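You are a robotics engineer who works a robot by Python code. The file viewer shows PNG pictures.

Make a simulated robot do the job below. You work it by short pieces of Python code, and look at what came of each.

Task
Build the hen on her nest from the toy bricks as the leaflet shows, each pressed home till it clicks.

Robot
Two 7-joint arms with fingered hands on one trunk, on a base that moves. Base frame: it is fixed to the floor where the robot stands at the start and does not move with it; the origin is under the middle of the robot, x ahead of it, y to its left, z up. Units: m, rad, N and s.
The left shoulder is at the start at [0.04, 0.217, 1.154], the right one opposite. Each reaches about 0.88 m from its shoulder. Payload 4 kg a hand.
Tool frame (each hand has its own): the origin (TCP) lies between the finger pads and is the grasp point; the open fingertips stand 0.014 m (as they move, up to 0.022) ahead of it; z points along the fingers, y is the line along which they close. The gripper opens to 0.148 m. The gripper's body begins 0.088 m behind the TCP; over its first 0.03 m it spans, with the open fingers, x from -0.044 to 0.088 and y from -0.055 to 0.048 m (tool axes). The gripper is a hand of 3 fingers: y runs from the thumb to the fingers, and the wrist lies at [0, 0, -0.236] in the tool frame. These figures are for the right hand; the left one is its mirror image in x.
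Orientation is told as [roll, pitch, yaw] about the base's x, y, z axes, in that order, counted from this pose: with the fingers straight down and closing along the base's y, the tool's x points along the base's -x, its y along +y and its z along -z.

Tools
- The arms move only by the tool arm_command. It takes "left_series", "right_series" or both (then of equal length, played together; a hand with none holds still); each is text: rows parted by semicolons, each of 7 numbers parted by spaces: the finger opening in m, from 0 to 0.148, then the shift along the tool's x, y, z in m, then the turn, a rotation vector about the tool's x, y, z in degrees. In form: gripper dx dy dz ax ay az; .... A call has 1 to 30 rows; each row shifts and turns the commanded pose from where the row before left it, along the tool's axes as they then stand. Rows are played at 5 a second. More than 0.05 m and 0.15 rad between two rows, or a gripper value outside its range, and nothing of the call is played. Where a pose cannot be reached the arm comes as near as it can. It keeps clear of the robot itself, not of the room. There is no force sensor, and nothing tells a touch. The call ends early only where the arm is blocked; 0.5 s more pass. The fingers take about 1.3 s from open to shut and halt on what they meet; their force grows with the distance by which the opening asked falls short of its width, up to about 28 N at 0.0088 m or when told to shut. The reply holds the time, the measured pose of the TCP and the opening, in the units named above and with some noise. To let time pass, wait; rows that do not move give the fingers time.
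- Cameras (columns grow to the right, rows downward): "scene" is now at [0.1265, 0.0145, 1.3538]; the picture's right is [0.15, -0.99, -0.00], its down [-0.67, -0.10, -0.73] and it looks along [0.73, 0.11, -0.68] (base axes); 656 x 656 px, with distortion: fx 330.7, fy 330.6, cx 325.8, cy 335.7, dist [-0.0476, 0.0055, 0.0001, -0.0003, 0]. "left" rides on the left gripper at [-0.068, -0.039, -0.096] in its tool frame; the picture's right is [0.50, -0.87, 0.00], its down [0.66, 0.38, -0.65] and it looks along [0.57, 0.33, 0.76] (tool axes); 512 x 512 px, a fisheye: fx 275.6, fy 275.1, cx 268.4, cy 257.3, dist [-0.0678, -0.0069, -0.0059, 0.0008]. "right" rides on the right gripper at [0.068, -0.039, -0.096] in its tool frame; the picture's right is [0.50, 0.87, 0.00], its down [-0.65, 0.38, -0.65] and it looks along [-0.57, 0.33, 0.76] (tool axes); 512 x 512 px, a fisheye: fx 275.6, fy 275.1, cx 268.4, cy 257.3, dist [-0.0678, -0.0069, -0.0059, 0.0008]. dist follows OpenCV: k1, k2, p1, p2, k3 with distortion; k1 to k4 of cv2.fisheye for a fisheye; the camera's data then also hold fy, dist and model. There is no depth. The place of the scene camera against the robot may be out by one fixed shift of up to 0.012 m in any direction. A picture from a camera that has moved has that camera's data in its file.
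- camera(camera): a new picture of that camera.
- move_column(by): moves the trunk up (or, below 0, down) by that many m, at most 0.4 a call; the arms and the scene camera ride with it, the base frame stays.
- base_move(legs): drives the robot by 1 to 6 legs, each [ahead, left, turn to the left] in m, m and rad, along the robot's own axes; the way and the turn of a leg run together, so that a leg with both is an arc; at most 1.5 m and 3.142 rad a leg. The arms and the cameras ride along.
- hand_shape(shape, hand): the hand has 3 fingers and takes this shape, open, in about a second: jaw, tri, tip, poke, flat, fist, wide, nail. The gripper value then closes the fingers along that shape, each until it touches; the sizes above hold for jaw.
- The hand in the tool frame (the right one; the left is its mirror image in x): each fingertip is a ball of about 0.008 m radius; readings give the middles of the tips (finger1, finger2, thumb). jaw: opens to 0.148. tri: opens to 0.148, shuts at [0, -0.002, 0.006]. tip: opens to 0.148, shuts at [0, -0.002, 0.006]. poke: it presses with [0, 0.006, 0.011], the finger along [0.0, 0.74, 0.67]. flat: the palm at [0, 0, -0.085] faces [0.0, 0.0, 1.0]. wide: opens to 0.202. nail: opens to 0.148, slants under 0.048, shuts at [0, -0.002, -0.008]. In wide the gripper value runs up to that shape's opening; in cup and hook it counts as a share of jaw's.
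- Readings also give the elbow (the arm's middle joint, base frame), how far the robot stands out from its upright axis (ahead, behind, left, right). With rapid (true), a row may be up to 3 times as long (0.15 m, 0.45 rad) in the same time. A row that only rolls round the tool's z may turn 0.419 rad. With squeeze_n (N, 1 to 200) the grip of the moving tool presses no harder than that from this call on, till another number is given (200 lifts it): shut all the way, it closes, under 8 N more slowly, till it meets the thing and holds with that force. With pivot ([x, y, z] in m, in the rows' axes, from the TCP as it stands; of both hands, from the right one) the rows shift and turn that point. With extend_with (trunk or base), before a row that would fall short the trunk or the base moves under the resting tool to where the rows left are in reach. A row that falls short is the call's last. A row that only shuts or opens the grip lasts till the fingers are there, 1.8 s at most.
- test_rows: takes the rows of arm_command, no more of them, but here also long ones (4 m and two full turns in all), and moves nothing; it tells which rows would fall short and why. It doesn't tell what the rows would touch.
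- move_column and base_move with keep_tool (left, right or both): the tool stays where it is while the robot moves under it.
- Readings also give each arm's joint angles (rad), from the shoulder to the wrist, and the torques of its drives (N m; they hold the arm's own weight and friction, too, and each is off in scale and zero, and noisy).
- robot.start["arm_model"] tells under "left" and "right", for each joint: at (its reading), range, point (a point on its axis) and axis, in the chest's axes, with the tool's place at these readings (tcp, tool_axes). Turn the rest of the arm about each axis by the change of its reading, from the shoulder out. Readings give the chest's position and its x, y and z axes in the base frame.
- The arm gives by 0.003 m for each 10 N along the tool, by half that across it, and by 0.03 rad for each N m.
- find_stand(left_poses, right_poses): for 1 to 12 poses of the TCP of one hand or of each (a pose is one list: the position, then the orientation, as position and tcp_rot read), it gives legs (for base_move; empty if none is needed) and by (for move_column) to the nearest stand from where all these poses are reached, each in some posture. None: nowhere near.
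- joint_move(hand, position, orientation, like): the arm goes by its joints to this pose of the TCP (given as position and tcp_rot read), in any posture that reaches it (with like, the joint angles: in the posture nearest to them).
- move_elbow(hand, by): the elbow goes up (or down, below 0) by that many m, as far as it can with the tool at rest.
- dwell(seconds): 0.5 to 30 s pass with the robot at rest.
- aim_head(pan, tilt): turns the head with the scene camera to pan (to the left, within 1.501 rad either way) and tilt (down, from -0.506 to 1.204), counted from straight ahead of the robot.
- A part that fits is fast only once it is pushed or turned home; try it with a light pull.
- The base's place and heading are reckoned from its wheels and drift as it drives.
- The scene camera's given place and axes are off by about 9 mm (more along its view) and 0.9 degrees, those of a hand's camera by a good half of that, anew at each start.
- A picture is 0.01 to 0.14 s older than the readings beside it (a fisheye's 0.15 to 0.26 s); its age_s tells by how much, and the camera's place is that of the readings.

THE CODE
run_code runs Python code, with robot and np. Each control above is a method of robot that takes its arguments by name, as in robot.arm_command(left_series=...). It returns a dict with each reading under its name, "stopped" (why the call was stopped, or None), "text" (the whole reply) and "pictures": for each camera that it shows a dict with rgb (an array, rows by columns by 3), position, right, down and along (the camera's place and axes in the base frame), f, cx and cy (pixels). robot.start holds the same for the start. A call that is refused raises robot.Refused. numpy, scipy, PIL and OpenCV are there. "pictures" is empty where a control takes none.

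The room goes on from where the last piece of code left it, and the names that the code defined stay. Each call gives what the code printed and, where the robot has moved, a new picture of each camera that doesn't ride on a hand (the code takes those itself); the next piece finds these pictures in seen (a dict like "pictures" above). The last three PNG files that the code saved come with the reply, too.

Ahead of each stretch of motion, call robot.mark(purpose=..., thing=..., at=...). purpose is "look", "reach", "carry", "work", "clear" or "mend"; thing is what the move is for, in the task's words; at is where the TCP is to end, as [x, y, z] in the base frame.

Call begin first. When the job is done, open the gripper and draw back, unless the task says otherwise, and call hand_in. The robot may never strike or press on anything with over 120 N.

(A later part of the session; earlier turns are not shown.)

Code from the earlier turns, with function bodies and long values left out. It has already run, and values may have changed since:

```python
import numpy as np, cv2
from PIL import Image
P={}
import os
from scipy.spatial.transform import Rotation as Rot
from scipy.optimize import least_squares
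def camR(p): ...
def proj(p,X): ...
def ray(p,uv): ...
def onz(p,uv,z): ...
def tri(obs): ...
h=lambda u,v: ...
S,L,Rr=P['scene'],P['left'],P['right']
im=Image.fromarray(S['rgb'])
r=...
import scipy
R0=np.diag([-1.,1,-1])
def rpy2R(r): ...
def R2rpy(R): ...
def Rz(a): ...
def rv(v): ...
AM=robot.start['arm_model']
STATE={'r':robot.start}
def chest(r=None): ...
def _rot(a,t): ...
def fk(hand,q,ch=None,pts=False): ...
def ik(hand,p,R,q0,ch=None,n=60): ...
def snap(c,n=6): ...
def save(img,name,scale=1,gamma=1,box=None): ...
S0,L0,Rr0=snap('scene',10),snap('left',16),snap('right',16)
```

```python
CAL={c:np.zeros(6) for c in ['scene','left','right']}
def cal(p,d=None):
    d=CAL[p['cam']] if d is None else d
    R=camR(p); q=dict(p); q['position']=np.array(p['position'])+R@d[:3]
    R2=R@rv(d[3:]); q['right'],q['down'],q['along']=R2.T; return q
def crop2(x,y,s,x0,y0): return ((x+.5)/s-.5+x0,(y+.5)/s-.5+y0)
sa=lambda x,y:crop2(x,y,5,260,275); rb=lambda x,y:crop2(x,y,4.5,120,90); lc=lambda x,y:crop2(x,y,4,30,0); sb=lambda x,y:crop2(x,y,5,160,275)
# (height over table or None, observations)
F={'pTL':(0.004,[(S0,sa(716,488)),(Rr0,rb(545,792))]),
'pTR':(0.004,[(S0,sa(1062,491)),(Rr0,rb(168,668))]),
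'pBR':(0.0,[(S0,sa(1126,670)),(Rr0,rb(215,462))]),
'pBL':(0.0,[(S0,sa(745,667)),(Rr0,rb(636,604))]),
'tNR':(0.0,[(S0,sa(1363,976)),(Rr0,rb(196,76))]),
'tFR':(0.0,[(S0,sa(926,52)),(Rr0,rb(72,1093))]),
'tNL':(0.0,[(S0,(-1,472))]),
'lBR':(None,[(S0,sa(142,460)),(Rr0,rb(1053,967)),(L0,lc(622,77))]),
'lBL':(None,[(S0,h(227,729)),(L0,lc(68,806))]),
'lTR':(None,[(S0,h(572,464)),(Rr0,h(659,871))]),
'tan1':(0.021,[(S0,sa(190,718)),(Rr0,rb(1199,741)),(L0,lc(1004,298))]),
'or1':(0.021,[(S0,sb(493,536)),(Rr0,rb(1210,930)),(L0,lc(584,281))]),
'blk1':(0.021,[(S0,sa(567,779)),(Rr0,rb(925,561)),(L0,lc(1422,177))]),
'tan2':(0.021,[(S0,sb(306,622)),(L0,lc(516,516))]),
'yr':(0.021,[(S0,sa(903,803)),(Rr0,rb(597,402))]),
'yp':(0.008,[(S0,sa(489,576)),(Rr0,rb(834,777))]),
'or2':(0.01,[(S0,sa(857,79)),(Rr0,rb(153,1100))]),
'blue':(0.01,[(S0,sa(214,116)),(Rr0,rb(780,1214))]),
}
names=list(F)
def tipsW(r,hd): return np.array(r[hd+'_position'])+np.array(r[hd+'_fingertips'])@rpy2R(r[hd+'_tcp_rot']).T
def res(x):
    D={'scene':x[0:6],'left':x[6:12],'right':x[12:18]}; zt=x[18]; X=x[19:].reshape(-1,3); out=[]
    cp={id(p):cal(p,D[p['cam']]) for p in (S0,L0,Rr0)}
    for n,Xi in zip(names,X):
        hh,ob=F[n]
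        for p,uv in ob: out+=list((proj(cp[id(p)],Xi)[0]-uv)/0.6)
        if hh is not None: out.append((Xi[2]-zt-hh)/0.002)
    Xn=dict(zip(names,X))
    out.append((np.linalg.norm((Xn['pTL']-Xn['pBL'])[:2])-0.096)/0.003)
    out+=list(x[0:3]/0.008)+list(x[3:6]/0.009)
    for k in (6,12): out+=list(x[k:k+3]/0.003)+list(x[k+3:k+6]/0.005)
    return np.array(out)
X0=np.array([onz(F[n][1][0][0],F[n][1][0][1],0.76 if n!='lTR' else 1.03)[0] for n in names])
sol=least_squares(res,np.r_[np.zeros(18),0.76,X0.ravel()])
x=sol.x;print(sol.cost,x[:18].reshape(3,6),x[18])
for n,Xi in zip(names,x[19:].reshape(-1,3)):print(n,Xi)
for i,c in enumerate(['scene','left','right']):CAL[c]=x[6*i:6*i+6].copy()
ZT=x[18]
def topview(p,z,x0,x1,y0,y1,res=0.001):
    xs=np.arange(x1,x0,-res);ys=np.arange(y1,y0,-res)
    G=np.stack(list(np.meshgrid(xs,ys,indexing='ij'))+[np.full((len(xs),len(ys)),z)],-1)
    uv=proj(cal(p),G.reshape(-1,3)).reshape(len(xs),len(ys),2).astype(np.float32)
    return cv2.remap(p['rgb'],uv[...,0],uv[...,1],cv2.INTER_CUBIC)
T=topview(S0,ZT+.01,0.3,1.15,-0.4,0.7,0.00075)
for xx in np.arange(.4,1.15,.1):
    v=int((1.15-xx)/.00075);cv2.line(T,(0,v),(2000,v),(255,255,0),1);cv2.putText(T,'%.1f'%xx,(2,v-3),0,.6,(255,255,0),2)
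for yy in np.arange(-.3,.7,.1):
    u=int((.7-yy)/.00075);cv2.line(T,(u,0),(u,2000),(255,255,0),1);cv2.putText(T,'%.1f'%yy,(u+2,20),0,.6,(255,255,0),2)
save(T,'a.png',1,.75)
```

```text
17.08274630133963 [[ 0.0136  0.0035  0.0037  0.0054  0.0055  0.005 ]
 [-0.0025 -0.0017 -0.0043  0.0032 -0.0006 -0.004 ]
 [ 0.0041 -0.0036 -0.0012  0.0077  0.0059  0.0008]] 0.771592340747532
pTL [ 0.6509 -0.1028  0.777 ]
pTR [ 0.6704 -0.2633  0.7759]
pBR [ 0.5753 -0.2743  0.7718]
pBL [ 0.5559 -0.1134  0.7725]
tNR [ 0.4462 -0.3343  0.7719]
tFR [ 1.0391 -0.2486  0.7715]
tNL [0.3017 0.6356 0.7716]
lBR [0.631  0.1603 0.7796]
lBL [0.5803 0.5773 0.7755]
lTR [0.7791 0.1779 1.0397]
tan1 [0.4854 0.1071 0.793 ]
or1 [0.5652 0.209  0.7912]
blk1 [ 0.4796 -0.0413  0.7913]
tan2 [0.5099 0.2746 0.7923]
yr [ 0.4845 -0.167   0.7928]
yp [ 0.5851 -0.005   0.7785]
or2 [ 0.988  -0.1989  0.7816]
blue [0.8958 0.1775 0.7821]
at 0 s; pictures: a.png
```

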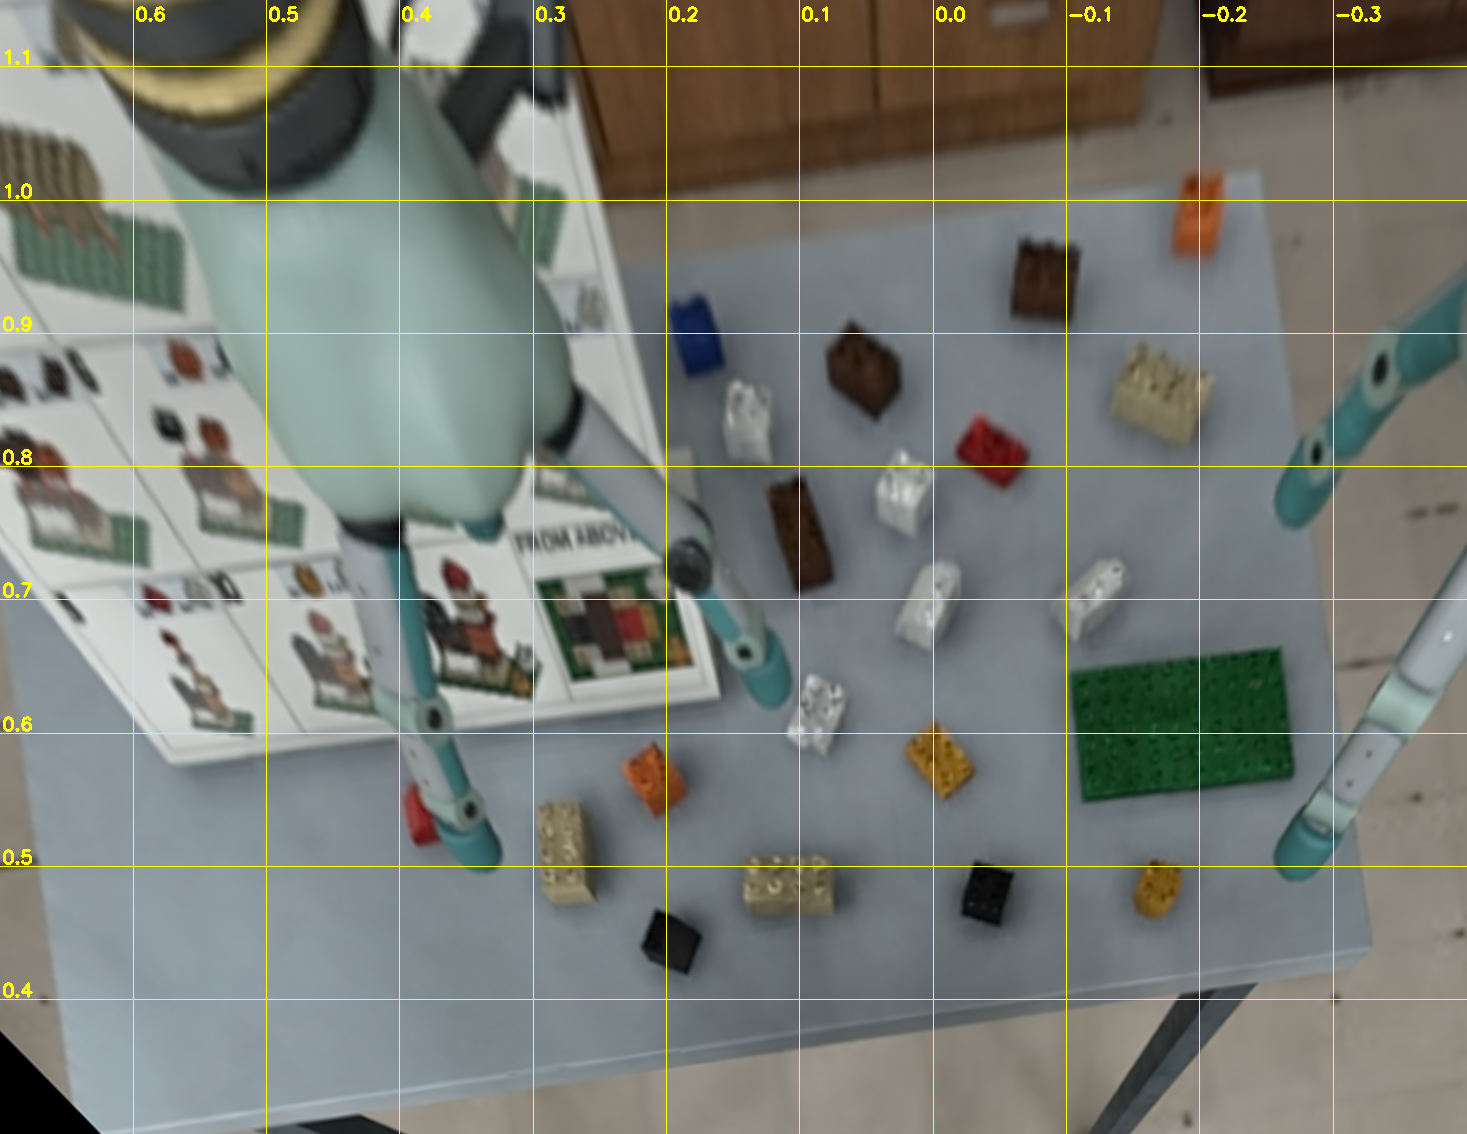

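```python
from scipy.spatial.transform import Slerp
CAMT={}
for hd,p in (('left',L0),('right',Rr0)):
    r=robot.start; Rt=rpy2R(r[hd+'_tcp_rot'])
    CAMT[hd]=(Rt.T@(p['position']-np.array(r[hd+'_position'])),Rt.T@camR(p)); print(hd,CAMT[hd])
CMD={hd:[np.array(robot.start[hd+'_position']),rpy2R(robot.start[hd+'_tcp_rot']),0.148] for hd in ('left','right')}
def meas(hd,r=None):
    r=r or STATE['r']; return np.array(r[hd+'_position']),rpy2R(r[hd+'_tcp_rot'])
def path(start,wps,step=0.04,astep=0.135,ease=True,nmin=1,blend=0.0):
    """start=(p,R,g); wps list of (p,R,g); returns list of poses"""
    W=[start]+list(wps)
    seg=[max(np.linalg.norm(b[0]-a[0])/step,Rot.from_matrix(a[1].T@b[1]).magnitude()/astep,1e-3) for a,b in zip(W[:-1],W[1:])]
    s=np.r_[0,np.cumsum(seg)]; tot=s[-1]
    if ease and tot>2.5:
        n=max(int(np.ceil(tot+1.6)),nmin); w=np.ones(n); w[0]=.5; w[-1]=.3; w[-2]=.7
        if w.sum()<tot: w=np.r_[w[:1],1,w[1:]]
    else: w=np.ones(max(int(np.ceil(tot)),nmin))
    ts=np.cumsum(w)/w.sum()*tot
    sl=Slerp(s,Rot.from_matrix([x[1] for x in W])); PP=np.array([x[0] for x in W])
    out=[]
    for t in ts:
        t=min(t,tot); b=min(blend,t,tot-t)
        tt=np.linspace(t-b,t+b,9)
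        p=np.array([np.interp(tt,s,PP[:,k]).mean() for k in range(3)])
        out.append((p,sl(t).as_matrix(),float(np.interp(t,s,[x[2] for x in W]))))
    return out
def rows(start,poses):
    p,R=start[0],start[1]; o=[]
    for q,Q,g in poses:
        d=R.T@(q-p); a=np.degrees(Rot.from_matrix(R.T@Q).as_rotvec())
        o.append('%.4f %.6f %.6f %.6f %.4f %.4f %.4f'%(g,*d,*a)); p,R=q,Q
    return '; '.join(o)
def simq(hd,poses,q=None,ch=None):
    q=np.array(STATE['r'][hd+'_joint angles'] if q is None else q); Q=[];E=[]
    for p,R,g in poses:
        q,e=ik(hd,p,R,q,ch);Q.append(q);E.append(e)
    return np.array(Q),np.array(E)
BL=np.array([0.578,0.577,0.776]);BR=np.array([0.631,0.160,0.778]);TRc=np.array([0.779,0.178,1.040])
eu=(BR-BL)/np.linalg.norm(BR-BL);ev=TRc-BR;ev-=eu*(ev@eu);ev/=np.linalg.norm(ev);en=np.cross(eu,ev);print(eu,ev,en)
def lookpose(u,v,d,up=np.radians(20)):
    c=BL+eu*u+ev*v+en*d
    along=-en*np.cos(up)+ev*np.sin(up); right=-eu; down=np.cross(along,right)
    Rc=np.array([right,down,along]).T
    Rt=Rc@CAMT['left'][1].T
    return c-Rt@CAMT['left'][0],Rt,0.148
A=lookpose(0.108,0.135,0.215);B=lookpose(0.312,0.135,0.215)
for X in (A,B):
    print(X[0],R2rpy(X[1]),X[1][:,2]); tp=X[0]+np.array(robot.start['left_fingertips'])@X[1].T; print((tp-BL)@en,tp[:,2])
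mid=(np.array([0.45,0.30,1.05]),Rz(-1.3)@R0,0.148)
pp=path(CMD['left'],[mid,A],blend=3)
Q,E=simq('left',pp);print(len(pp));print(np.c_[Q,E])
for p,R,g in pp:
    tp=p+np.array(robot.start['left_fingertips'])@R.T;print(((tp-BL)@en).min().round(3),end=' ')
print(robot.test_rows(left_series=rows(CMD['left'],pp))['text'])
```

```text
left (array([-0.0677, -0.0384, -0.0957]), array([[ 0.5001,  0.6552,  0.5662],
       [-0.866 ,  0.3782,  0.3272],
       [ 0.0003, -0.6539,  0.7566]]))
right (array([ 0.068 , -0.0386, -0.0969]), array([[ 0.5011, -0.6533, -0.5675],
       [ 0.8654,  0.3795,  0.3272],
       [ 0.0016, -0.6551,  0.7556]]))
[ 0.1261 -0.992   0.0048] [0.4901 0.0665 0.8691] [-0.8625 -0.1072  0.4946]
[0.5922 0.4715 0.9759] [ 0.3956  0.5809 -2.3699] [ 0.6317  0.0769 -0.7714]
[0.1065 0.0631 0.1074] [0.9457 1.0232 0.9453]
[0.618  0.2692 0.9769] [ 0.3956  0.5809 -2.3699] [ 0.6317  0.0769 -0.7714]
[0.1065 0.0631 0.1074] [0.9466 1.0242 0.9462]
22
[[ 1.8159  0.6758 -1.5111  1.9872 -2.0128  2.0796 -1.0084  0.    ]
 [ 1.8377  0.7114 -1.5375  1.9829 -1.9992  2.0679 -1.1741  0.    ]
 [ 1.86    0.7455 -1.5647  1.9763 -1.9874  2.0579 -1.3421  0.    ]
 [ 1.8826  0.7782 -1.5927  1.9675 -1.9773  2.0496 -1.512   0.    ]
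 [ 1.9055  0.8094 -1.6213  1.9566 -1.9689  2.0429 -1.6837  0.    ]
 [ 1.9287  0.8389 -1.6506  1.9435 -1.9621  2.0378 -1.857   0.    ]
 [ 1.952   0.8667 -1.6804  1.9282 -1.9568  2.0341 -2.0318  0.    ]
 [ 1.9741  0.8921 -1.7113  1.9085 -1.9535  2.0304 -2.2089  0.    ]
 [ 1.993   0.914  -1.7436  1.8818 -1.9527  2.0246 -2.389   0.    ]
 [ 2.0078  0.9317 -1.7768  1.8471 -1.9534  2.0159 -2.5718  0.    ]
 [ 2.023   0.9471 -1.8096  1.8331 -1.9786  1.998  -2.7201  0.    ]
 [ 2.0369  0.9665 -1.8392  1.8494 -2.0322  1.9629 -2.8223  0.    ]
 [ 2.0426  0.9894 -1.8655  1.8626 -2.0851  1.9146 -2.9204  0.    ]
 [ 2.1066  1.0016 -1.9841  1.8707 -2.0797  1.7856 -2.982   0.001 ]
 [ 2.2827  0.9655 -2.2818  1.8741 -1.9721  1.5157 -2.982   0.004 ]
 [ 2.4177  0.8999 -2.5456  1.8734 -1.8749  1.2371 -2.982   0.0076]
 [ 2.4086  0.9334 -2.5456  1.866  -1.9359  1.1551 -2.982   0.0334]
 [ 2.4026  0.9659 -2.5456  1.8493 -1.9786  1.0561 -2.982   0.0639]
 [ 2.4004  0.9965 -2.5456  1.8213 -1.9945  0.9391 -2.982   0.101 ]
 [ 2.4017  1.0241 -2.5456  1.7787 -1.9667  0.8046 -2.982   0.1478]
 [ 2.399   1.0415 -2.5456  1.7366 -1.9071  0.7054 -2.982   0.1878]
 [ 2.3928  1.0488 -2.5456  1.7143 -1.8711  0.6647 -2.982   0.206 ]]
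0.233 0.228 0.223 0.221 0.219 0.218 0.219 0.22 0.219 0.218 0.214 0.209 0.193 0.175 0.156 0.138 0.121 0.105 0.09 0.076 0.067 0.063 left hand would fall short: row 17, 18, 19, 20, 21 (row 17: joint 3, 7 at its end (1 is at the shoulder); short by 0.016 m and 0.087 rad; another posture of the arm reaches the last pose; with extend_with the robot looks for a place from which the rows are in reach)
left fingertips at the last pose, as now bent (base frame): [[0.573, 0.397, 0.947], [0.658, 0.48, 1.025], [0.555, 0.538, 0.946]]
at 0 s; pictures: scene
```

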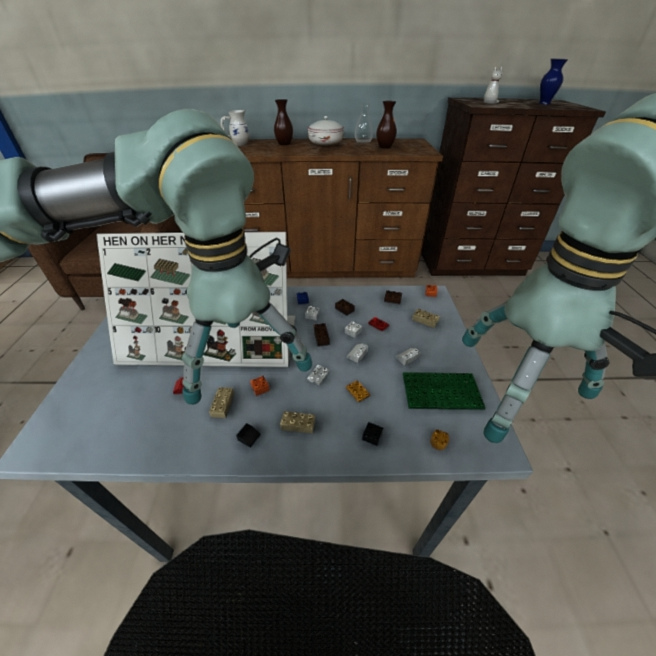

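```python
# mask of what the open left hand hides in its own camera
mk=np.zeros((512,512),np.uint8); cv2.circle(mk,(268,257),270,1,-1)
for poly in ([(205,300),(265,290),(290,340),(260,420),(265,520),(330,740),(365,810),(190,830),(150,500),(165,400)],
             [(805,330),(835,295),(905,350),(945,480),(945,560),(895,800),(745,810),(835,510),(830,400)],
             [(512,640),(575,640),(578,780),(510,780)],[(180,800),(400,795),(540,760),(700,780),(900,790),(1024,600),(1024,1024),(180,1024)]):
    cv2.fillPoly(mk,[np.array(poly)//2],0)
MKL=mk
def campose(hd,p,R):
    q=dict(L0 if hd=='left' else Rr0); q['position']=p+R@CAMT[hd][0]; q['right'],q['down'],q['along']=(R@CAMT[hd][1]).T; return cal(q)
def lookpose2(u,v,d,phi,up=np.radians(20)):
    c=BL+eu*u+ev*v+en*d
    dn=ev*np.cos(phi)+eu*np.sin(phi)
    along=-en*np.cos(up)+dn*np.sin(up); right=np.cross(dn,-en); down=np.cross(along,right)
    Rt=np.array([right,down,along]).T@CAMT['left'][1].T
    return c-Rt@CAMT['left'][0],Rt,0.148
def vis(X,u0,u1):
    U,V=np.meshgrid(np.linspace(u0,u1,25),np.linspace(.01,.26,25)); W=BL+U.reshape(-1,1)*eu+V.reshape(-1,1)*ev
    uv=np.round(proj(campose('left',X[0],X[1]),W)).astype(int); ok=(uv>=0).all(1)&(uv<512).all(1)
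    return MKL[uv[ok,1],uv[ok,0]].sum()/len(W)
q0=np.array(robot.start['left_joint angles'])
for phi in range(-180,180,20):
    A=lookpose2(0.108,0.135,0.215,np.radians(phi));B=lookpose2(0.312,0.135,0.215,np.radians(phi))
    pp=path(CMD['left'],[B,A]);Q,E=simq('left',pp)
    tp=B[0]+np.array(robot.start['left_fingertips'])@B[1].T
    print(phi,len(pp),round(vis(A,.01,.21),2),round(vis(B,.21,.41),2),E.max().round(3),Q[-1].round(2),B[1][:,2].round(2),tp[:,2].min().round(3),np.degrees(Rot.from_matrix(R0.T@B[1]).magnitude()).round())
```

```text
-180 19 1.0 1.0 0.398 [ 2.    1.32 -2.55  2.45 -2.84  1.49  0.56] [ 0.98  0.12 -0.15] 0.828 88.0
-160 18 1.0 1.0 0.546 [ 2.03 -0.38 -2.55  2.49 -2.84  1.9   2.3 ] [ 0.99  0.   -0.17] 0.833 81.0
-140 17 0.94 0.94 0.364 [-0.12  1.17 -0.07  1.79 -2.74  0.2  -1.01] [ 0.97 -0.11 -0.22] 0.85 78.0
-120 17 0.93 0.93 0.126 [-0.04  1.05  0.13  1.71 -1.9   0.55 -2.43] [ 0.93 -0.19 -0.31] 0.876 79.0
-100 18 0.96 0.96 0.039 [ 0.63  1.47 -0.93  1.64 -1.1   0.19 -2.97] [ 0.88 -0.24 -0.41] 0.887 84.0
-80 19 0.96 0.96 0.037 [ 1.13  1.46 -1.35  1.61 -1.36  0.41 -2.98] [ 0.82 -0.25 -0.51] 0.886 92.0
-60 21 0.92 0.92 0.083 [ 1.66  1.42 -1.84  1.6  -1.54  0.57 -2.98] [ 0.76 -0.22 -0.62] 0.893 103.0
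-40 22 0.94 0.94 0.113 [ 2.25  1.27 -2.54  1.62 -1.57  0.53 -2.98] [ 0.7  -0.14 -0.7 ] 0.907 116.0
-20 24 0.99 1.0 0.15 [ 2.32  1.16 -2.55  1.65 -1.73  0.61 -2.98] [ 0.66 -0.04 -0.75] 0.925 130.0
0 26 1.0 1.0 0.206 [ 2.39  1.05 -2.55  1.71 -1.87  0.66 -2.98] [ 0.63  0.08 -0.77] 0.946 145.0
20 28 1.0 1.0 0.282 [ 2.49  0.93 -2.55  1.82 -1.98  0.69 -2.98] [ 0.63  0.2  -0.75] 0.926 160.0
40 30 0.94 0.94 0.396 [ 2.69  0.81 -2.55  2.04 -2.1   0.65 -2.98] [ 0.64  0.31 -0.7 ] 0.908 176.0
60 29 0.93 0.93 0.005 [ 2.13  0.93 -2.55  1.98 -2.84  1.27  2.43] [ 0.68  0.39 -0.62] 0.895 169.0
80 27 0.96 0.96 0.079 [ 2.09  0.86 -2.55  2.06 -2.84  1.43  2.27] [ 0.73  0.44 -0.52] 0.888 153.0
100 25 0.96 0.96 0.143 [ 2.07  0.79 -2.55  2.15 -2.84  1.56  2.11] [ 0.79  0.45 -0.41] 0.888 138.0
120 23 0.92 0.92 0.202 [ 2.06  0.72 -2.55  2.24 -2.84  1.68  1.92] [ 0.85  0.42 -0.31] 0.878 124.0
140 21 0.94 0.94 0.257 [ 2.07  0.69 -2.55  2.35 -2.84  1.76  1.68] [ 0.91  0.34 -0.23] 0.852 110.0
160 20 1.0 0.99 0.32 [ 2.07  0.89 -2.55  2.44 -2.84  1.77  1.19] [ 0.95  0.24 -0.17] 0.834 98.0
at 0 s; pictures: none, as the robot has not moved
```

```python
for phi in [-160,-140,-120,-100,-80,-60,-40,-20,40,60,80]:
    A=lookpose2(0.108,0.135,0.215,np.radians(phi));B=lookpose2(0.312,0.135,0.215,np.radians(phi))
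    for order in ('BA','AB'):
        pp=path(CMD['left'],[B,A] if order=='BA' else [A,B],ease=False,step=.049,astep=.149)
        if len(pp)>30: print(phi,'long');continue
        t=robot.test_rows(left_series=rows(CMD['left'],pp))['text']
        print(phi,order,len(pp),t.split('\n')[0][:230])
```

```text
-160 BA 14 left hand would fall short: row 6, 7, 8, 9, 10 (row 6: joint 5 at its end (1 is at the shoulder); short by 0.013 m and 0.087 rad; another posture of the arm reaches the last pose; with extend_with the robot looks for a place from 
-160 AB 14 left hand would fall short: row 7, 8, 9, 10, 11, 12, 13, 14 (row 7: joint 5 at its end (1 is at the shoulder); short by 0.021 m and 0.087 rad; another posture of the arm reaches the last pose; with extend_with the robot looks for 
-140 BA 14 left hand would fall short: row 6, 7, 8, 9, 10 (row 6: joint 5 at its end (1 is at the shoulder); short by 0.006 m and 0.035 rad; another posture of the arm reaches the last pose; with extend_with the robot looks for a place from 
-140 AB 14 left hand would fall short: row 13, 14 (row 13: joint 5 at its end (1 is at the shoulder); short by 0.004 m and 0.0 rad; another posture of the arm reaches the last pose; with extend_with the robot looks for a place from which the
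-120 BA 14 left hand would fall short: row 7, 8, 9, 10 (row 7: joint 5 at its end (1 is at the shoulder); short by 0.018 m and 0.105 rad; another posture of the arm reaches the last pose; with extend_with the robot looks for a place from whi
-120 AB 14 left hand would fall short: row 14 (row 14: joint 5 at its end (1 is at the shoulder); short by 0.014 m and 0.0 rad; another posture of the arm reaches the last pose; with extend_with the robot looks for a place from which the row
-100 BA 14 left hand would fall short: row 8, 9, 10 (row 8: joint 5 at its end (1 is at the shoulder); short by 0.015 m and 0.087 rad; another posture of the arm reaches the last pose; with extend_with the robot looks for a place from which 
-100 AB 14 every row is in reach
-80 BA 15 every row is in reach
-80 AB 15 every row is in reach
-60 BA 17 left hand would fall short: row 17 (row 17: joint 7 at its end (1 is at the shoulder); short by 0.021 m and 0.017 rad; another posture of the arm reaches the last pose; with extend_with the robot looks for a place from which the r
-60 AB 17 left hand would fall short: row 13 (row 13: joint 7 at its end (1 is at the shoulder); short by 0.005 m and 0.035 rad; another posture of the arm reaches the last pose; with extend_with the robot looks for a place from which the r
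-40 BA 18 left hand would fall short: row 18 (row 18: joint 3, 7 at its end (1 is at the shoulder); short by 0.044 m and 0.0 rad; another posture of the arm reaches the last pose; with extend_with the robot looks for a place from which the 
-40 AB 18 left hand would fall short: row 14 (row 14: joint 3, 7 at its end (1 is at the shoulder); short by 0.014 m and 0.105 rad; another posture of the arm reaches the last pose; with extend_with the robot looks for a place from which th
-20 BA 20 left hand would fall short: row 19, 20 (row 19: joint 3, 7 at its end (1 is at the shoulder); short by 0.022 m and 0.0 rad; another posture of the arm reaches the last pose; with extend_with the robot looks for a place from which 
-20 AB 20 left hand would fall short: row 15, 16 (row 15: joint 3, 7 at its end (1 is at the shoulder); short by 0.014 m and 0.087 rad; another posture of the arm reaches the last pose; with extend_with the robot looks for a place from whic
40 BA 25 left hand would fall short: row 20, 21, 22, 23, 24, 25 (row 20: joint 3, 7 at its end (1 is at the shoulder); short by 0.011 m and 0.14 rad; another posture of the arm reaches the last pose; with extend_with the robot looks for a 
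40 AB 25 left hand would fall short: row 17, 18, 19, 20, 21, 24, 25 (row 17: joint 3, 7 at its end (1 is at the shoulder); short by 0.009 m and 0.087 rad; another posture of the arm reaches the last pose; with extend_with the robot looks f
60 BA 24 every row is in reach
60 AB 24 every row is in reach
80 BA 23 left hand would fall short: row 20, 21, 22, 23 (row 20: joint 3, 5 at its end (1 is at the shoulder); short by 0.026 m and 0.017 rad; another posture of the arm reaches the last pose; with extend_with the robot looks for a place f
80 AB 23 left hand would fall short: row 14, 15, 16, 17, 18, 19, 20, 21, 22, 23 (row 14: joint 5 at its end (1 is at the shoulder); short by 0.008 m and 0.07 rad; another posture of the arm reaches the last pose; with extend_with the robot
at 0 s; pictures: scene
```

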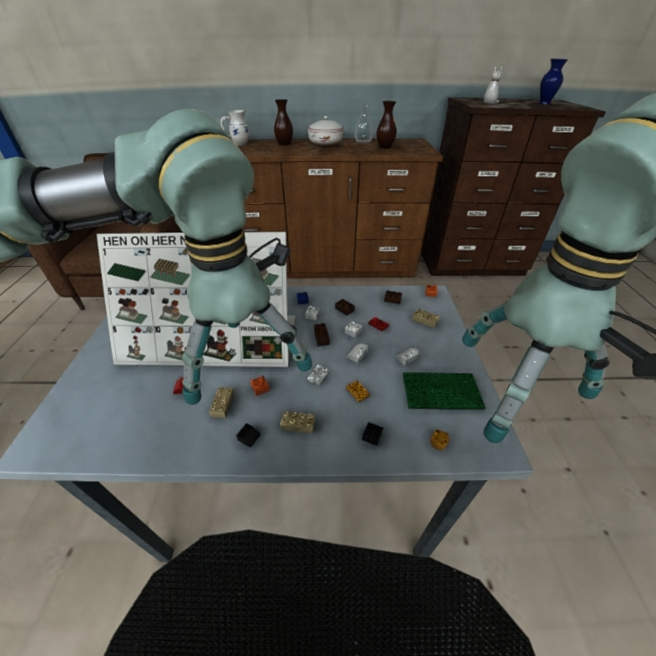

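```python
LOG=[]
def upd(r):
    STATE['r']=r; LOG.append({k:v for k,v in r.items() if k!='pictures'}); return r
def report(hd,r=None):
    r=r or STATE['r']; p,R=meas(hd,r)
    print(hd,'t',r['time'],'p',p,'rpy',np.degrees(R2rpy(R)).round(2),'err mm',((p-CMD[hd][0])*1000).round(2),'deg',np.degrees(Rot.from_matrix(R@CMD[hd][1].T).as_rotvec()).round(2),'w',r[hd+'_gripper_width'],'stopped',r['stopped'])
def play(hd,poses,quiet=False,**kw):
    for i in range(0,len(poses),30):
        ch=poses[i:i+30]
        r=upd(robot.arm_command(**{hd+'_series':rows(CMD[hd],ch)},**kw))
        CMD[hd]=[ch[-1][0].copy(),ch[-1][1].copy(),ch[-1][2]]
        if r['stopped']: print(r['text']); break
    if not quiet: report(hd)
    return r
def test(hd,poses,start=None):
    return robot.test_rows(**{hd+'_series':rows(start or CMD[hd],poses)})['text'].split('\n')[0]
A=lookpose2(0.108,0.135,0.215,np.radians(-80));B=lookpose2(0.312,0.135,0.215,np.radians(-80))
pp=path(CMD['left'],[A])
print([float((((p+np.array(robot.start['left_fingertips'])@R.T)-BL)@en).min().round(3)) for p,R,g in pp])
t=test('left',pp);print(t)
if 'every row' in t:
    robot.mark(purpose='look',thing='leaflet',at=list(map(float,A[0])))
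    r=play('left',pp);print(r['text']);print(r['pictures'].keys())
    LA=snap('left',16)
    def leafview(p,u0,u1,v0,v1,res=0.0002):
        U,V=np.meshgrid(np.arange(u0,u1,res),np.arange(v1,v0,-res)); W=BL+U.reshape(-1,1)*eu+V.reshape(-1,1)*ev
        uv=proj(cal(p),W).reshape(*U.shape,2).astype(np.float32); return cv2.remap(p['rgb'],uv[...,0],uv[...,1],cv2.INTER_CUBIC)
    save(LA['rgb'],'a.png',2);save(leafview(LA,-.01,.43,-.01,.31,0.0003),'b.png',1,.8)
```

```text
[0.228, 0.213, 0.199, 0.187, 0.175, 0.164, 0.155, 0.145, 0.137, 0.129, 0.106, 0.084, 0.069, 0.063]
every row is in reach
left t 4.2 p [0.5725 0.5081 0.9493] rpy [ 54.32 -27.5  -88.24] err mm [0.99 1.43 1.92] deg [0.03 0.19 0.48] w 0.148 stopped None
time: 4.2
left_position: [0.5725, 0.5081, 0.9493]
left_tcp_rot: [0.948, -0.48, -1.54]
left_gripper_width: 0.148
left_shape: jaw
left_fingertips: [[-0.0701, 0.0404, 0.0062], [0.0709, 0.0407, 0.0061], [0.0, -0.0819, 0.0055]]
left_joint angles: [0.632, 1.443, -0.777, 1.635, -1.531, 0.492, -3.021]
left_joint torques: [9.25, 15.23, 9.44, 0.08, 0.09, -0.77, -0.03]
left_elbow: [0.0964, 0.5726, 1.1125]
right_position: [0.4094, -0.1909, 1.0529]
right_tcp_rot: [0.001, 0.003, -0.001]
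right_gripper_width: 0.1477
right_shape: jaw
right_fingertips: [[0.0707, 0.0409, 0.0064], [-0.0709, 0.041, 0.006], [-0.0001, -0.0821, 0.0055]]
right_joint angles: [1.73, 0.756, -1.302, 2.056, -2.15, 2.337, 2.061]
right_joint torques: [16.58, -0.37, 5.2, -1.84, -0.14, 0.08, 0.16]
right_elbow: [0.3232, -0.4451, 1.2096]
left joints allow a turn about the tool's z of: [0.0, -6.109]
trunk travel left (down, up): [-0.325, 0.181]
robot x, y, heading: [-0.0036, -0.0005, -0.003]
stands out: [0.613, 0.276, 0.643, 0.515]
chest position: [0.0037, 0.001, 1.154]
chest axes: [[1.0, 0.0001, -0.0035], [-0.0001, 1.0, -0.0013], [0.0035, 0.0013, 1.0]]
head pan, tilt: [0.145, 0.742]
dict_keys([])
at 4 s; pictures: scene, a.png, b.png
```

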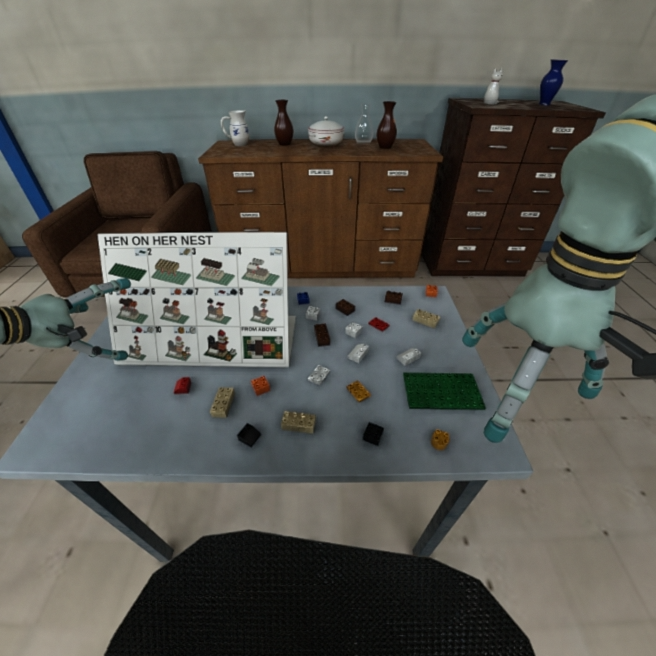

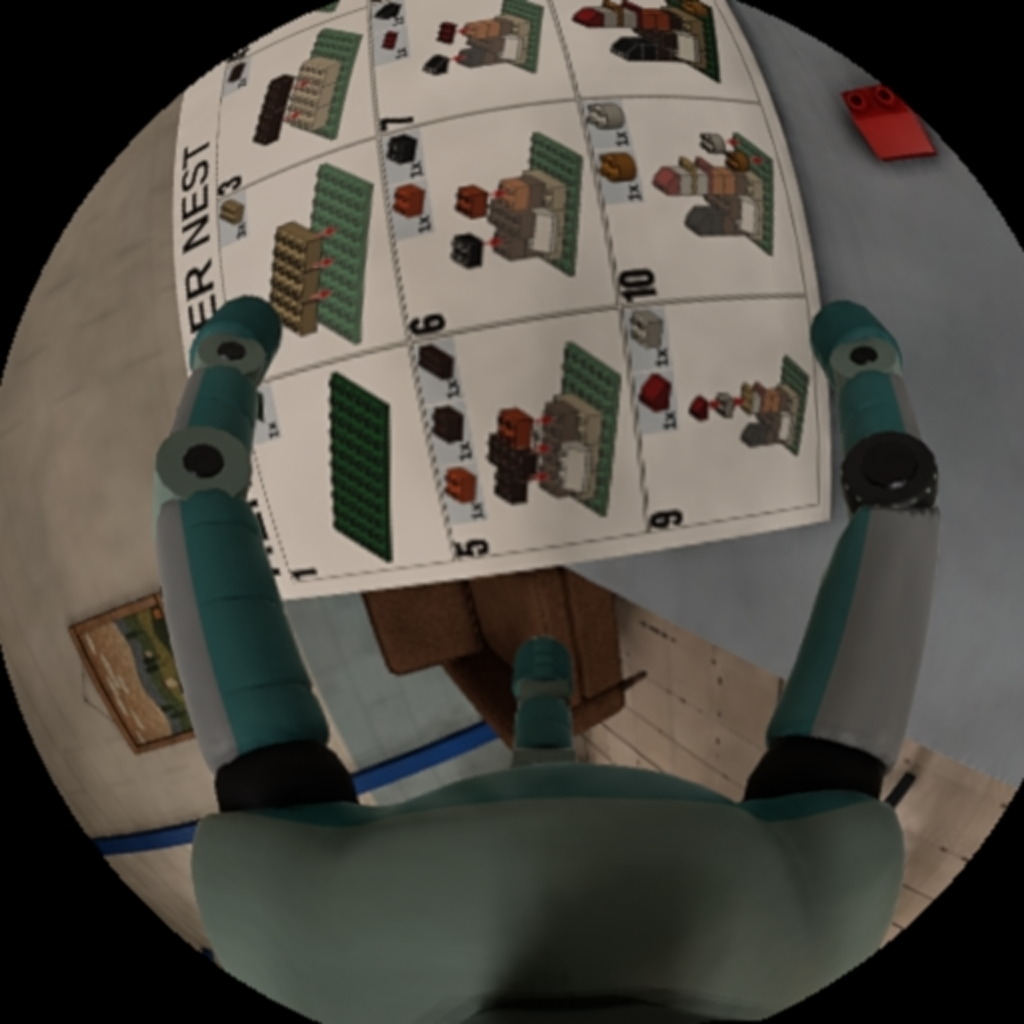

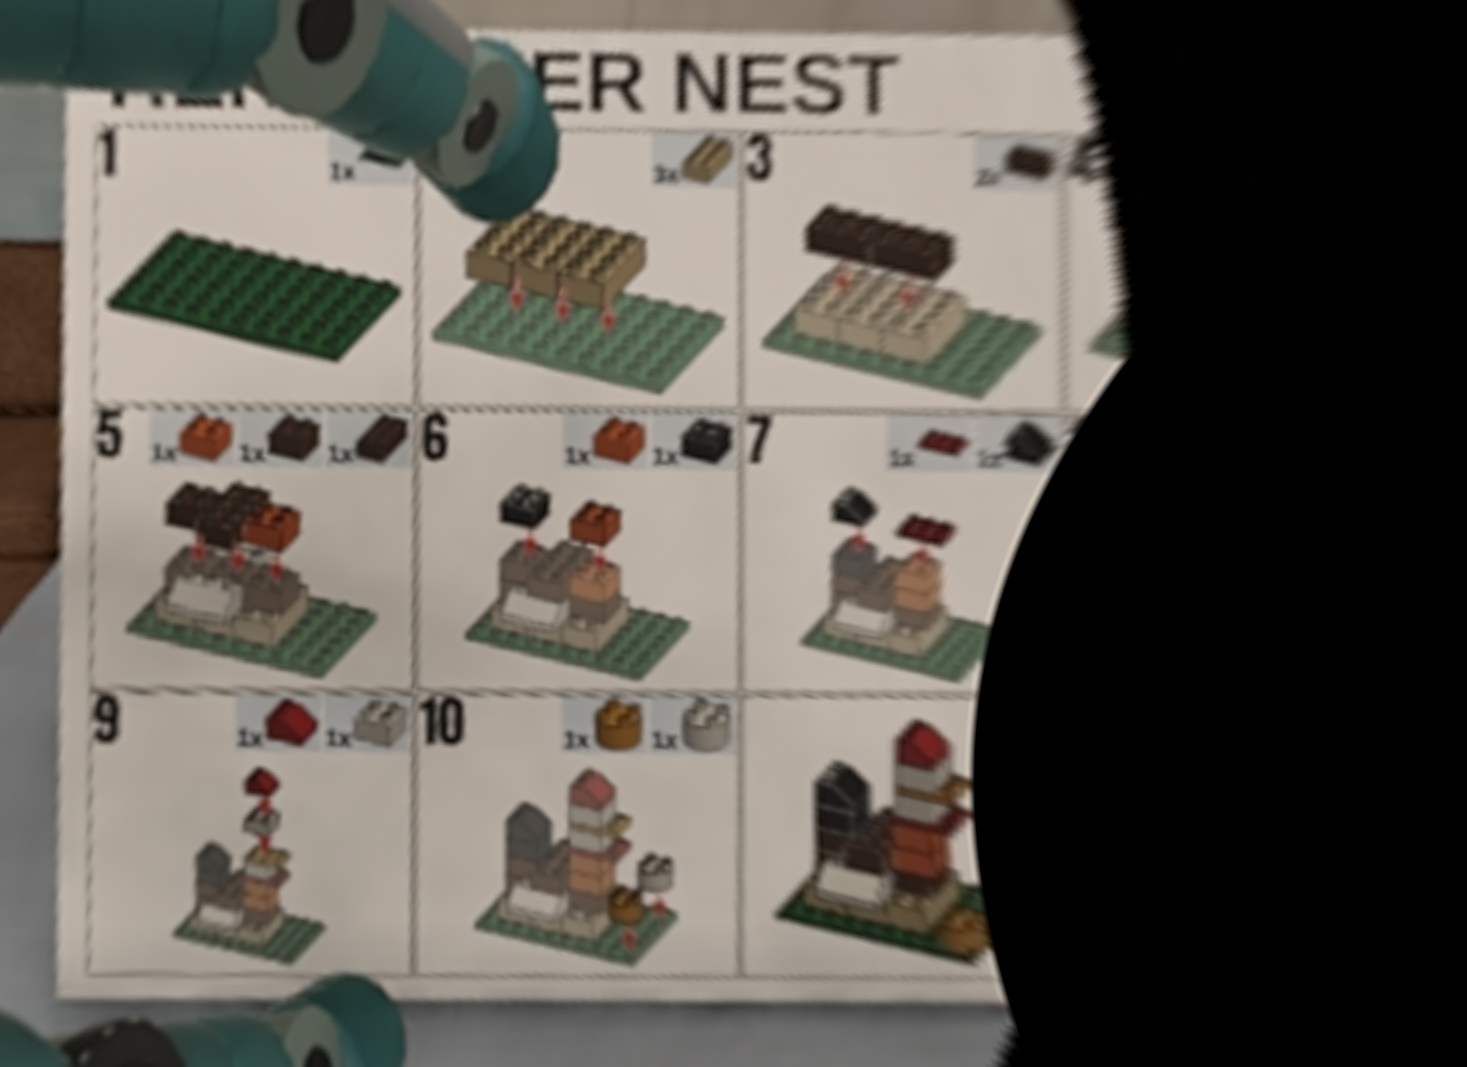

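```python
S1=snap('scene',10)
B=lookpose2(0.315,0.140,0.205,np.radians(-80))
pp=path(CMD['left'],[B]);t=test('left',pp);print(t)
if 'every row' in t:
    robot.mark(purpose='look',thing='leaflet',at=list(map(float,B[0])))
    r=play('left',pp);print(r['left_joint angles'])
    LB=snap('left',24)
    save(LB['rgb'],'a.png',2);save(leafview(LB,.1,.43,-.01,.31,0.00025),'b.png',1,.8)
    save(leafview(LA,.0,.22,.08,.26,0.00015),'c.png',1,.7)
```

```text
every row is in reach
left t 6.9 p [0.6078 0.3015 0.9497] rpy [ 54.6  -27.39 -89.04] err mm [-0.88 -1.23  1.93] deg [ 0.16 -0.06 -0.19] w 0.148 stopped None
[0.792, 1.082, -0.82, 1.998, -2.667, 0.969, -2.197]
at 7 s; pictures: scene, a.png, b.png, c.png
```

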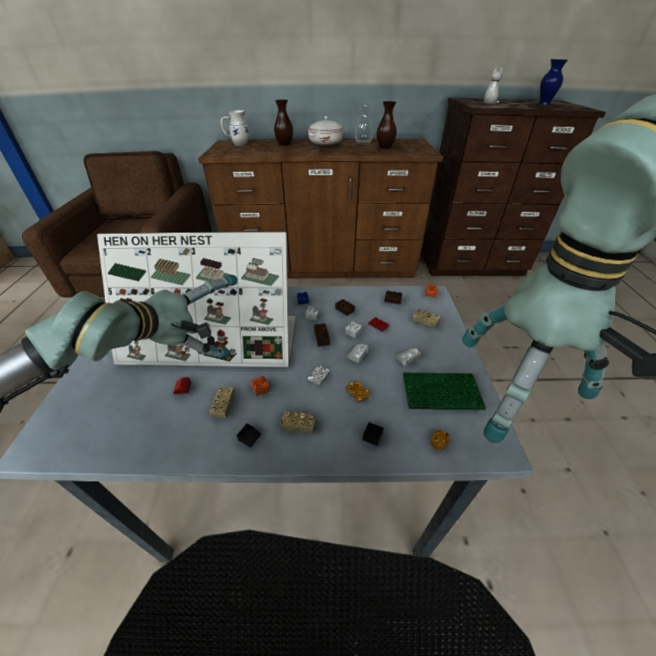

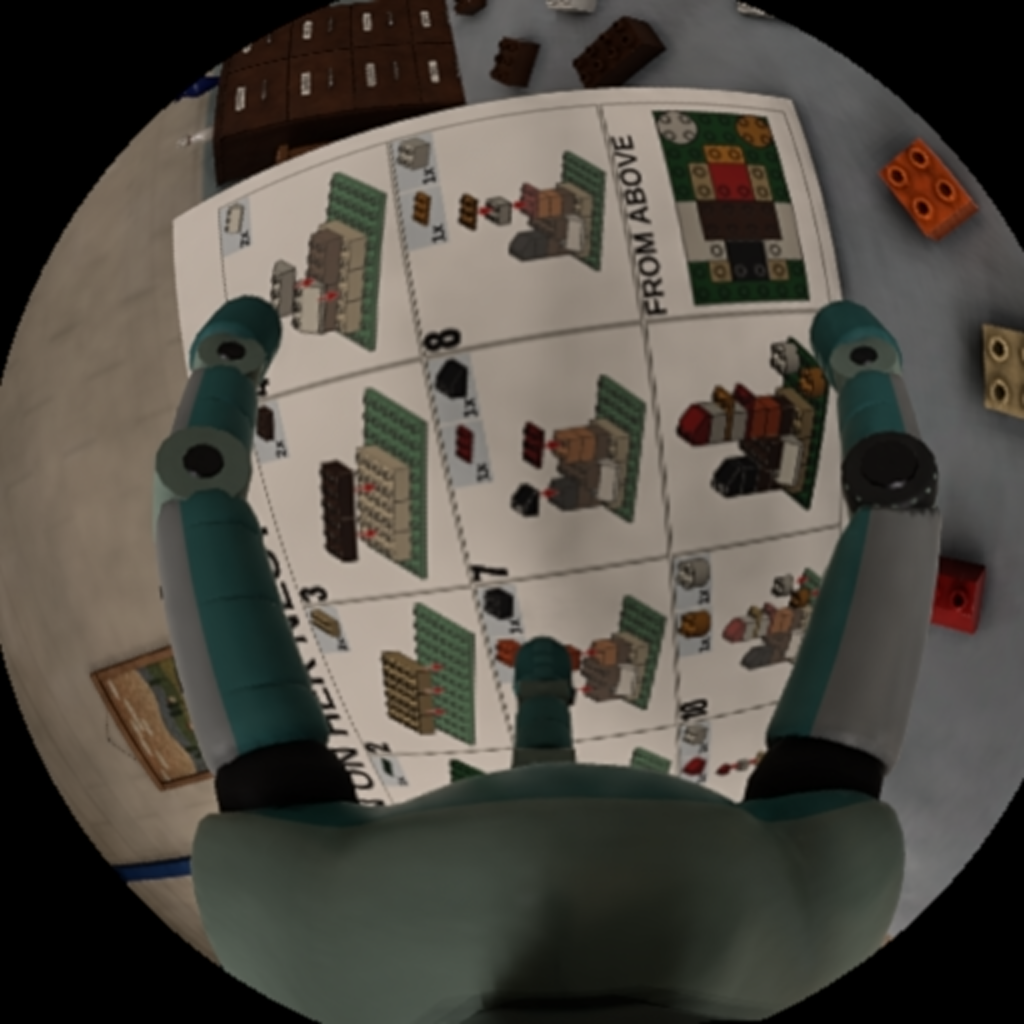

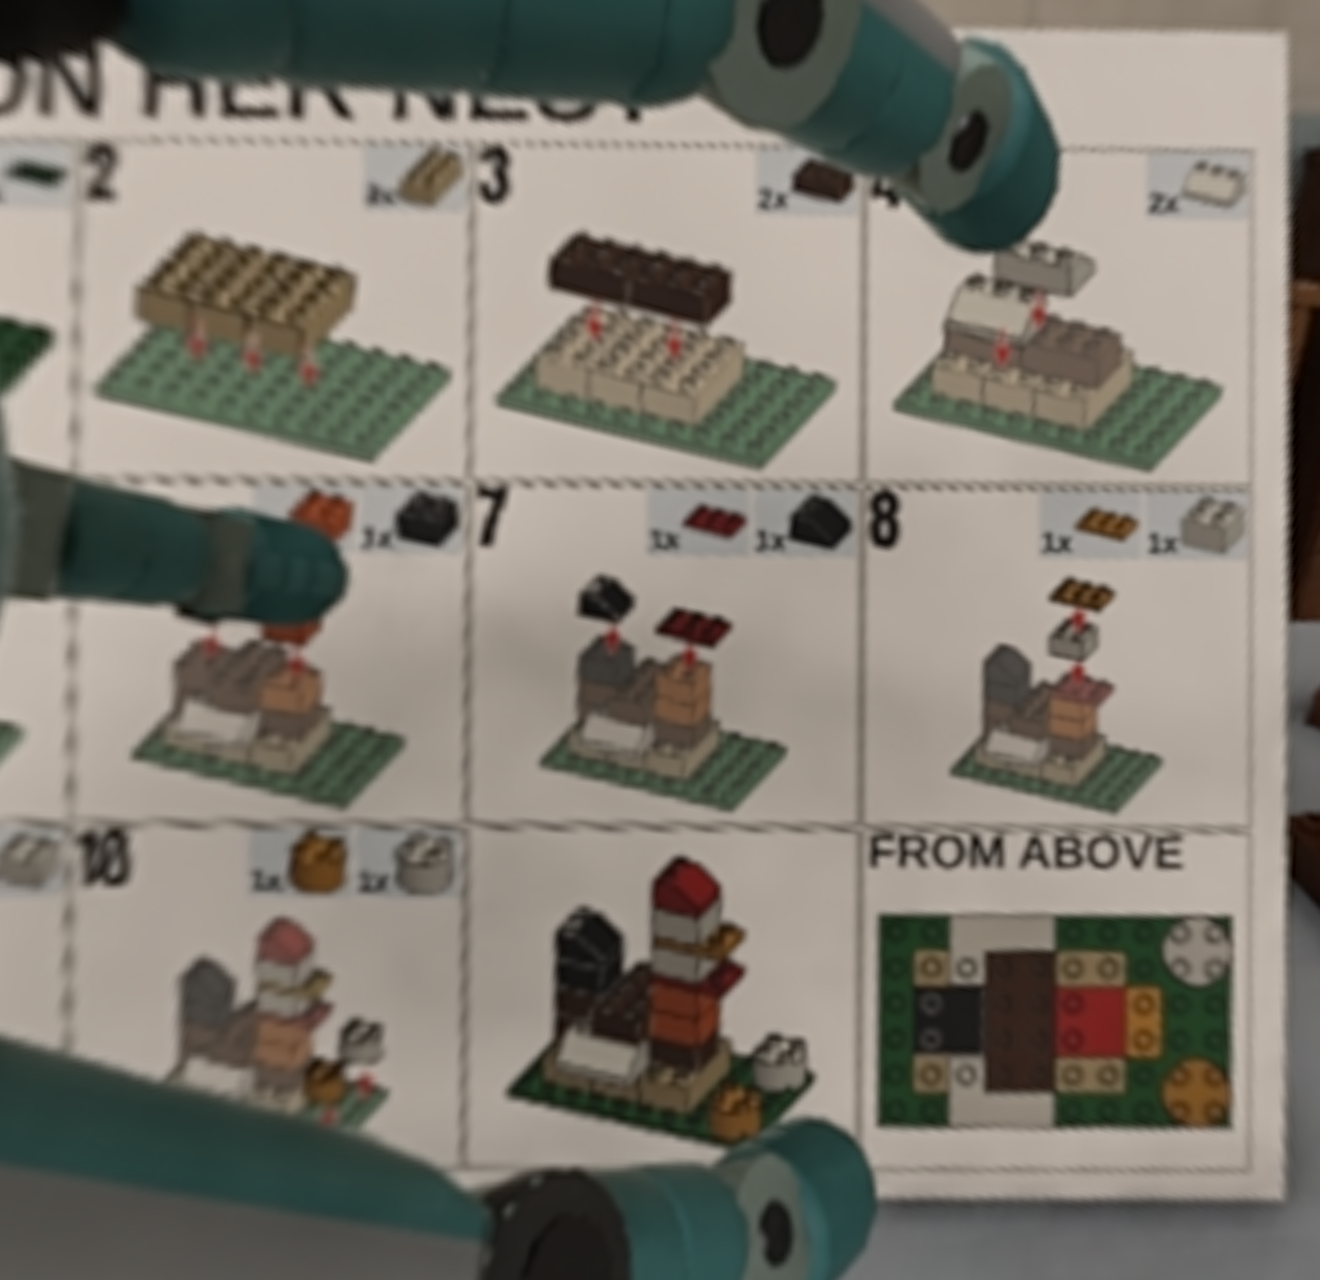

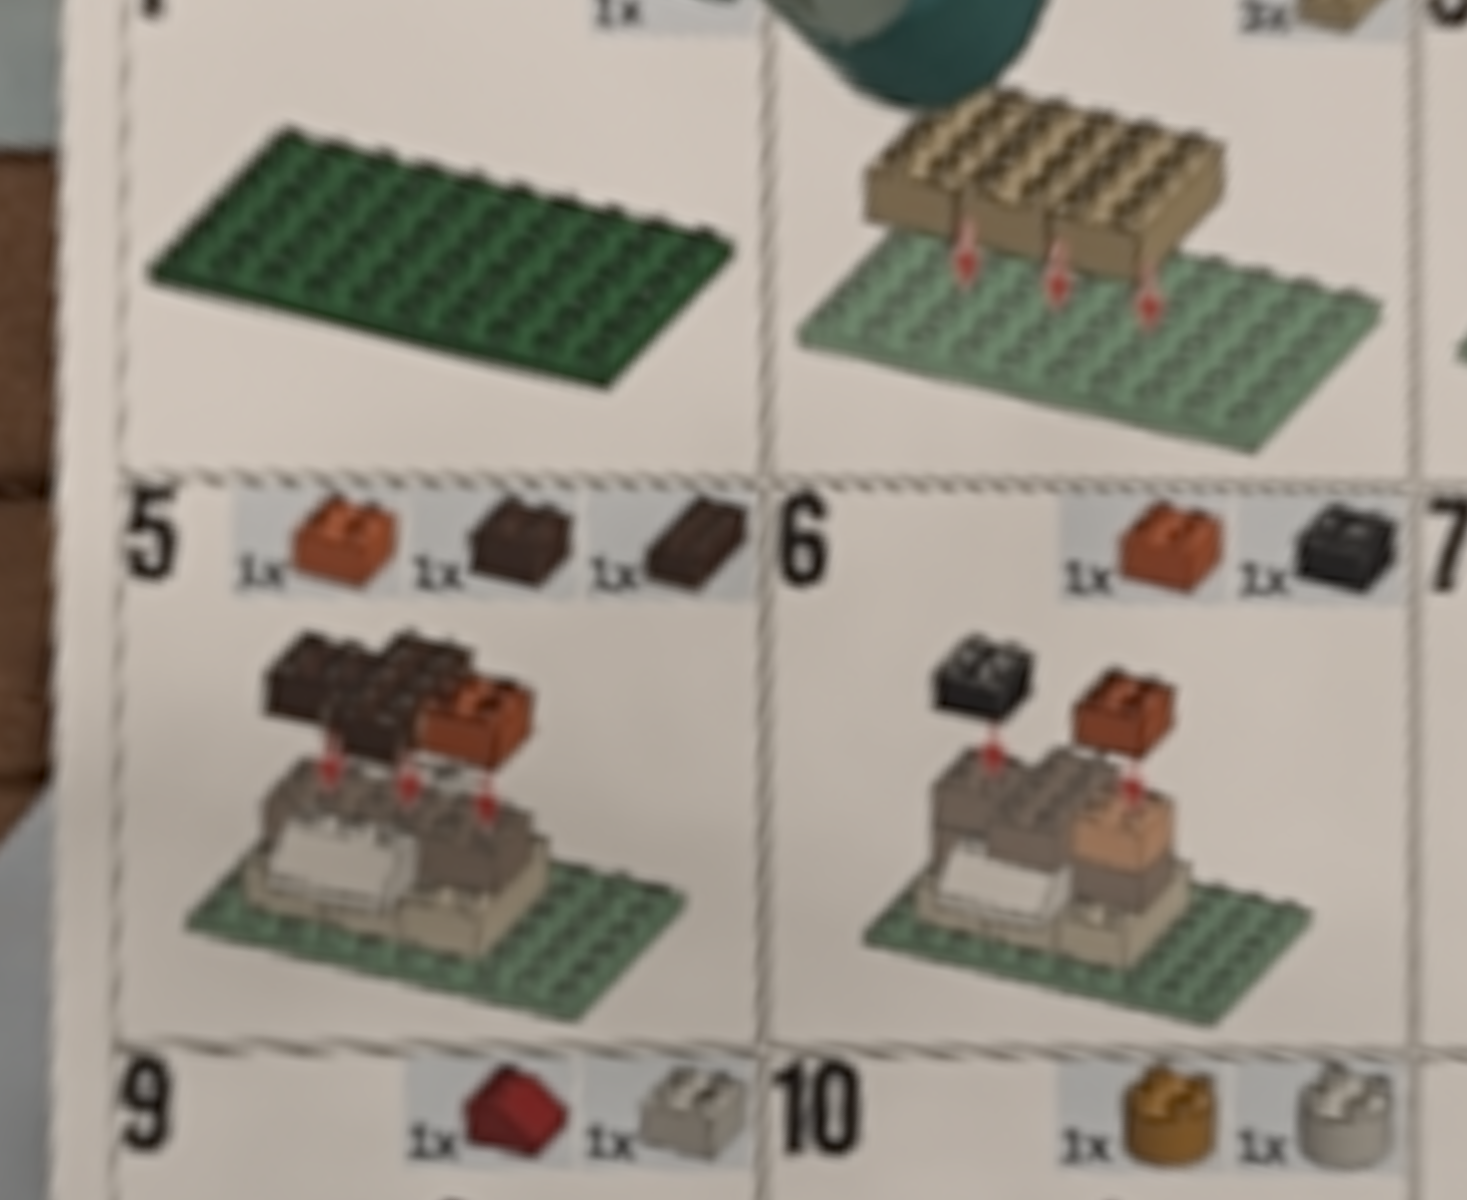

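```python
save(leafview(LB,.215,.42,.0,.10,0.00014),'a.png',1,.6)
save(leafview(LB,.215,.42,.09,.265,0.00014),'b.png',1,.65)
S2=snap('scene',20)
save(S2['rgb'],'c.png',9,0.6,(280,275,460,410))
```

```text
at 7 s; pictures: a.png, b.png, c.png
```

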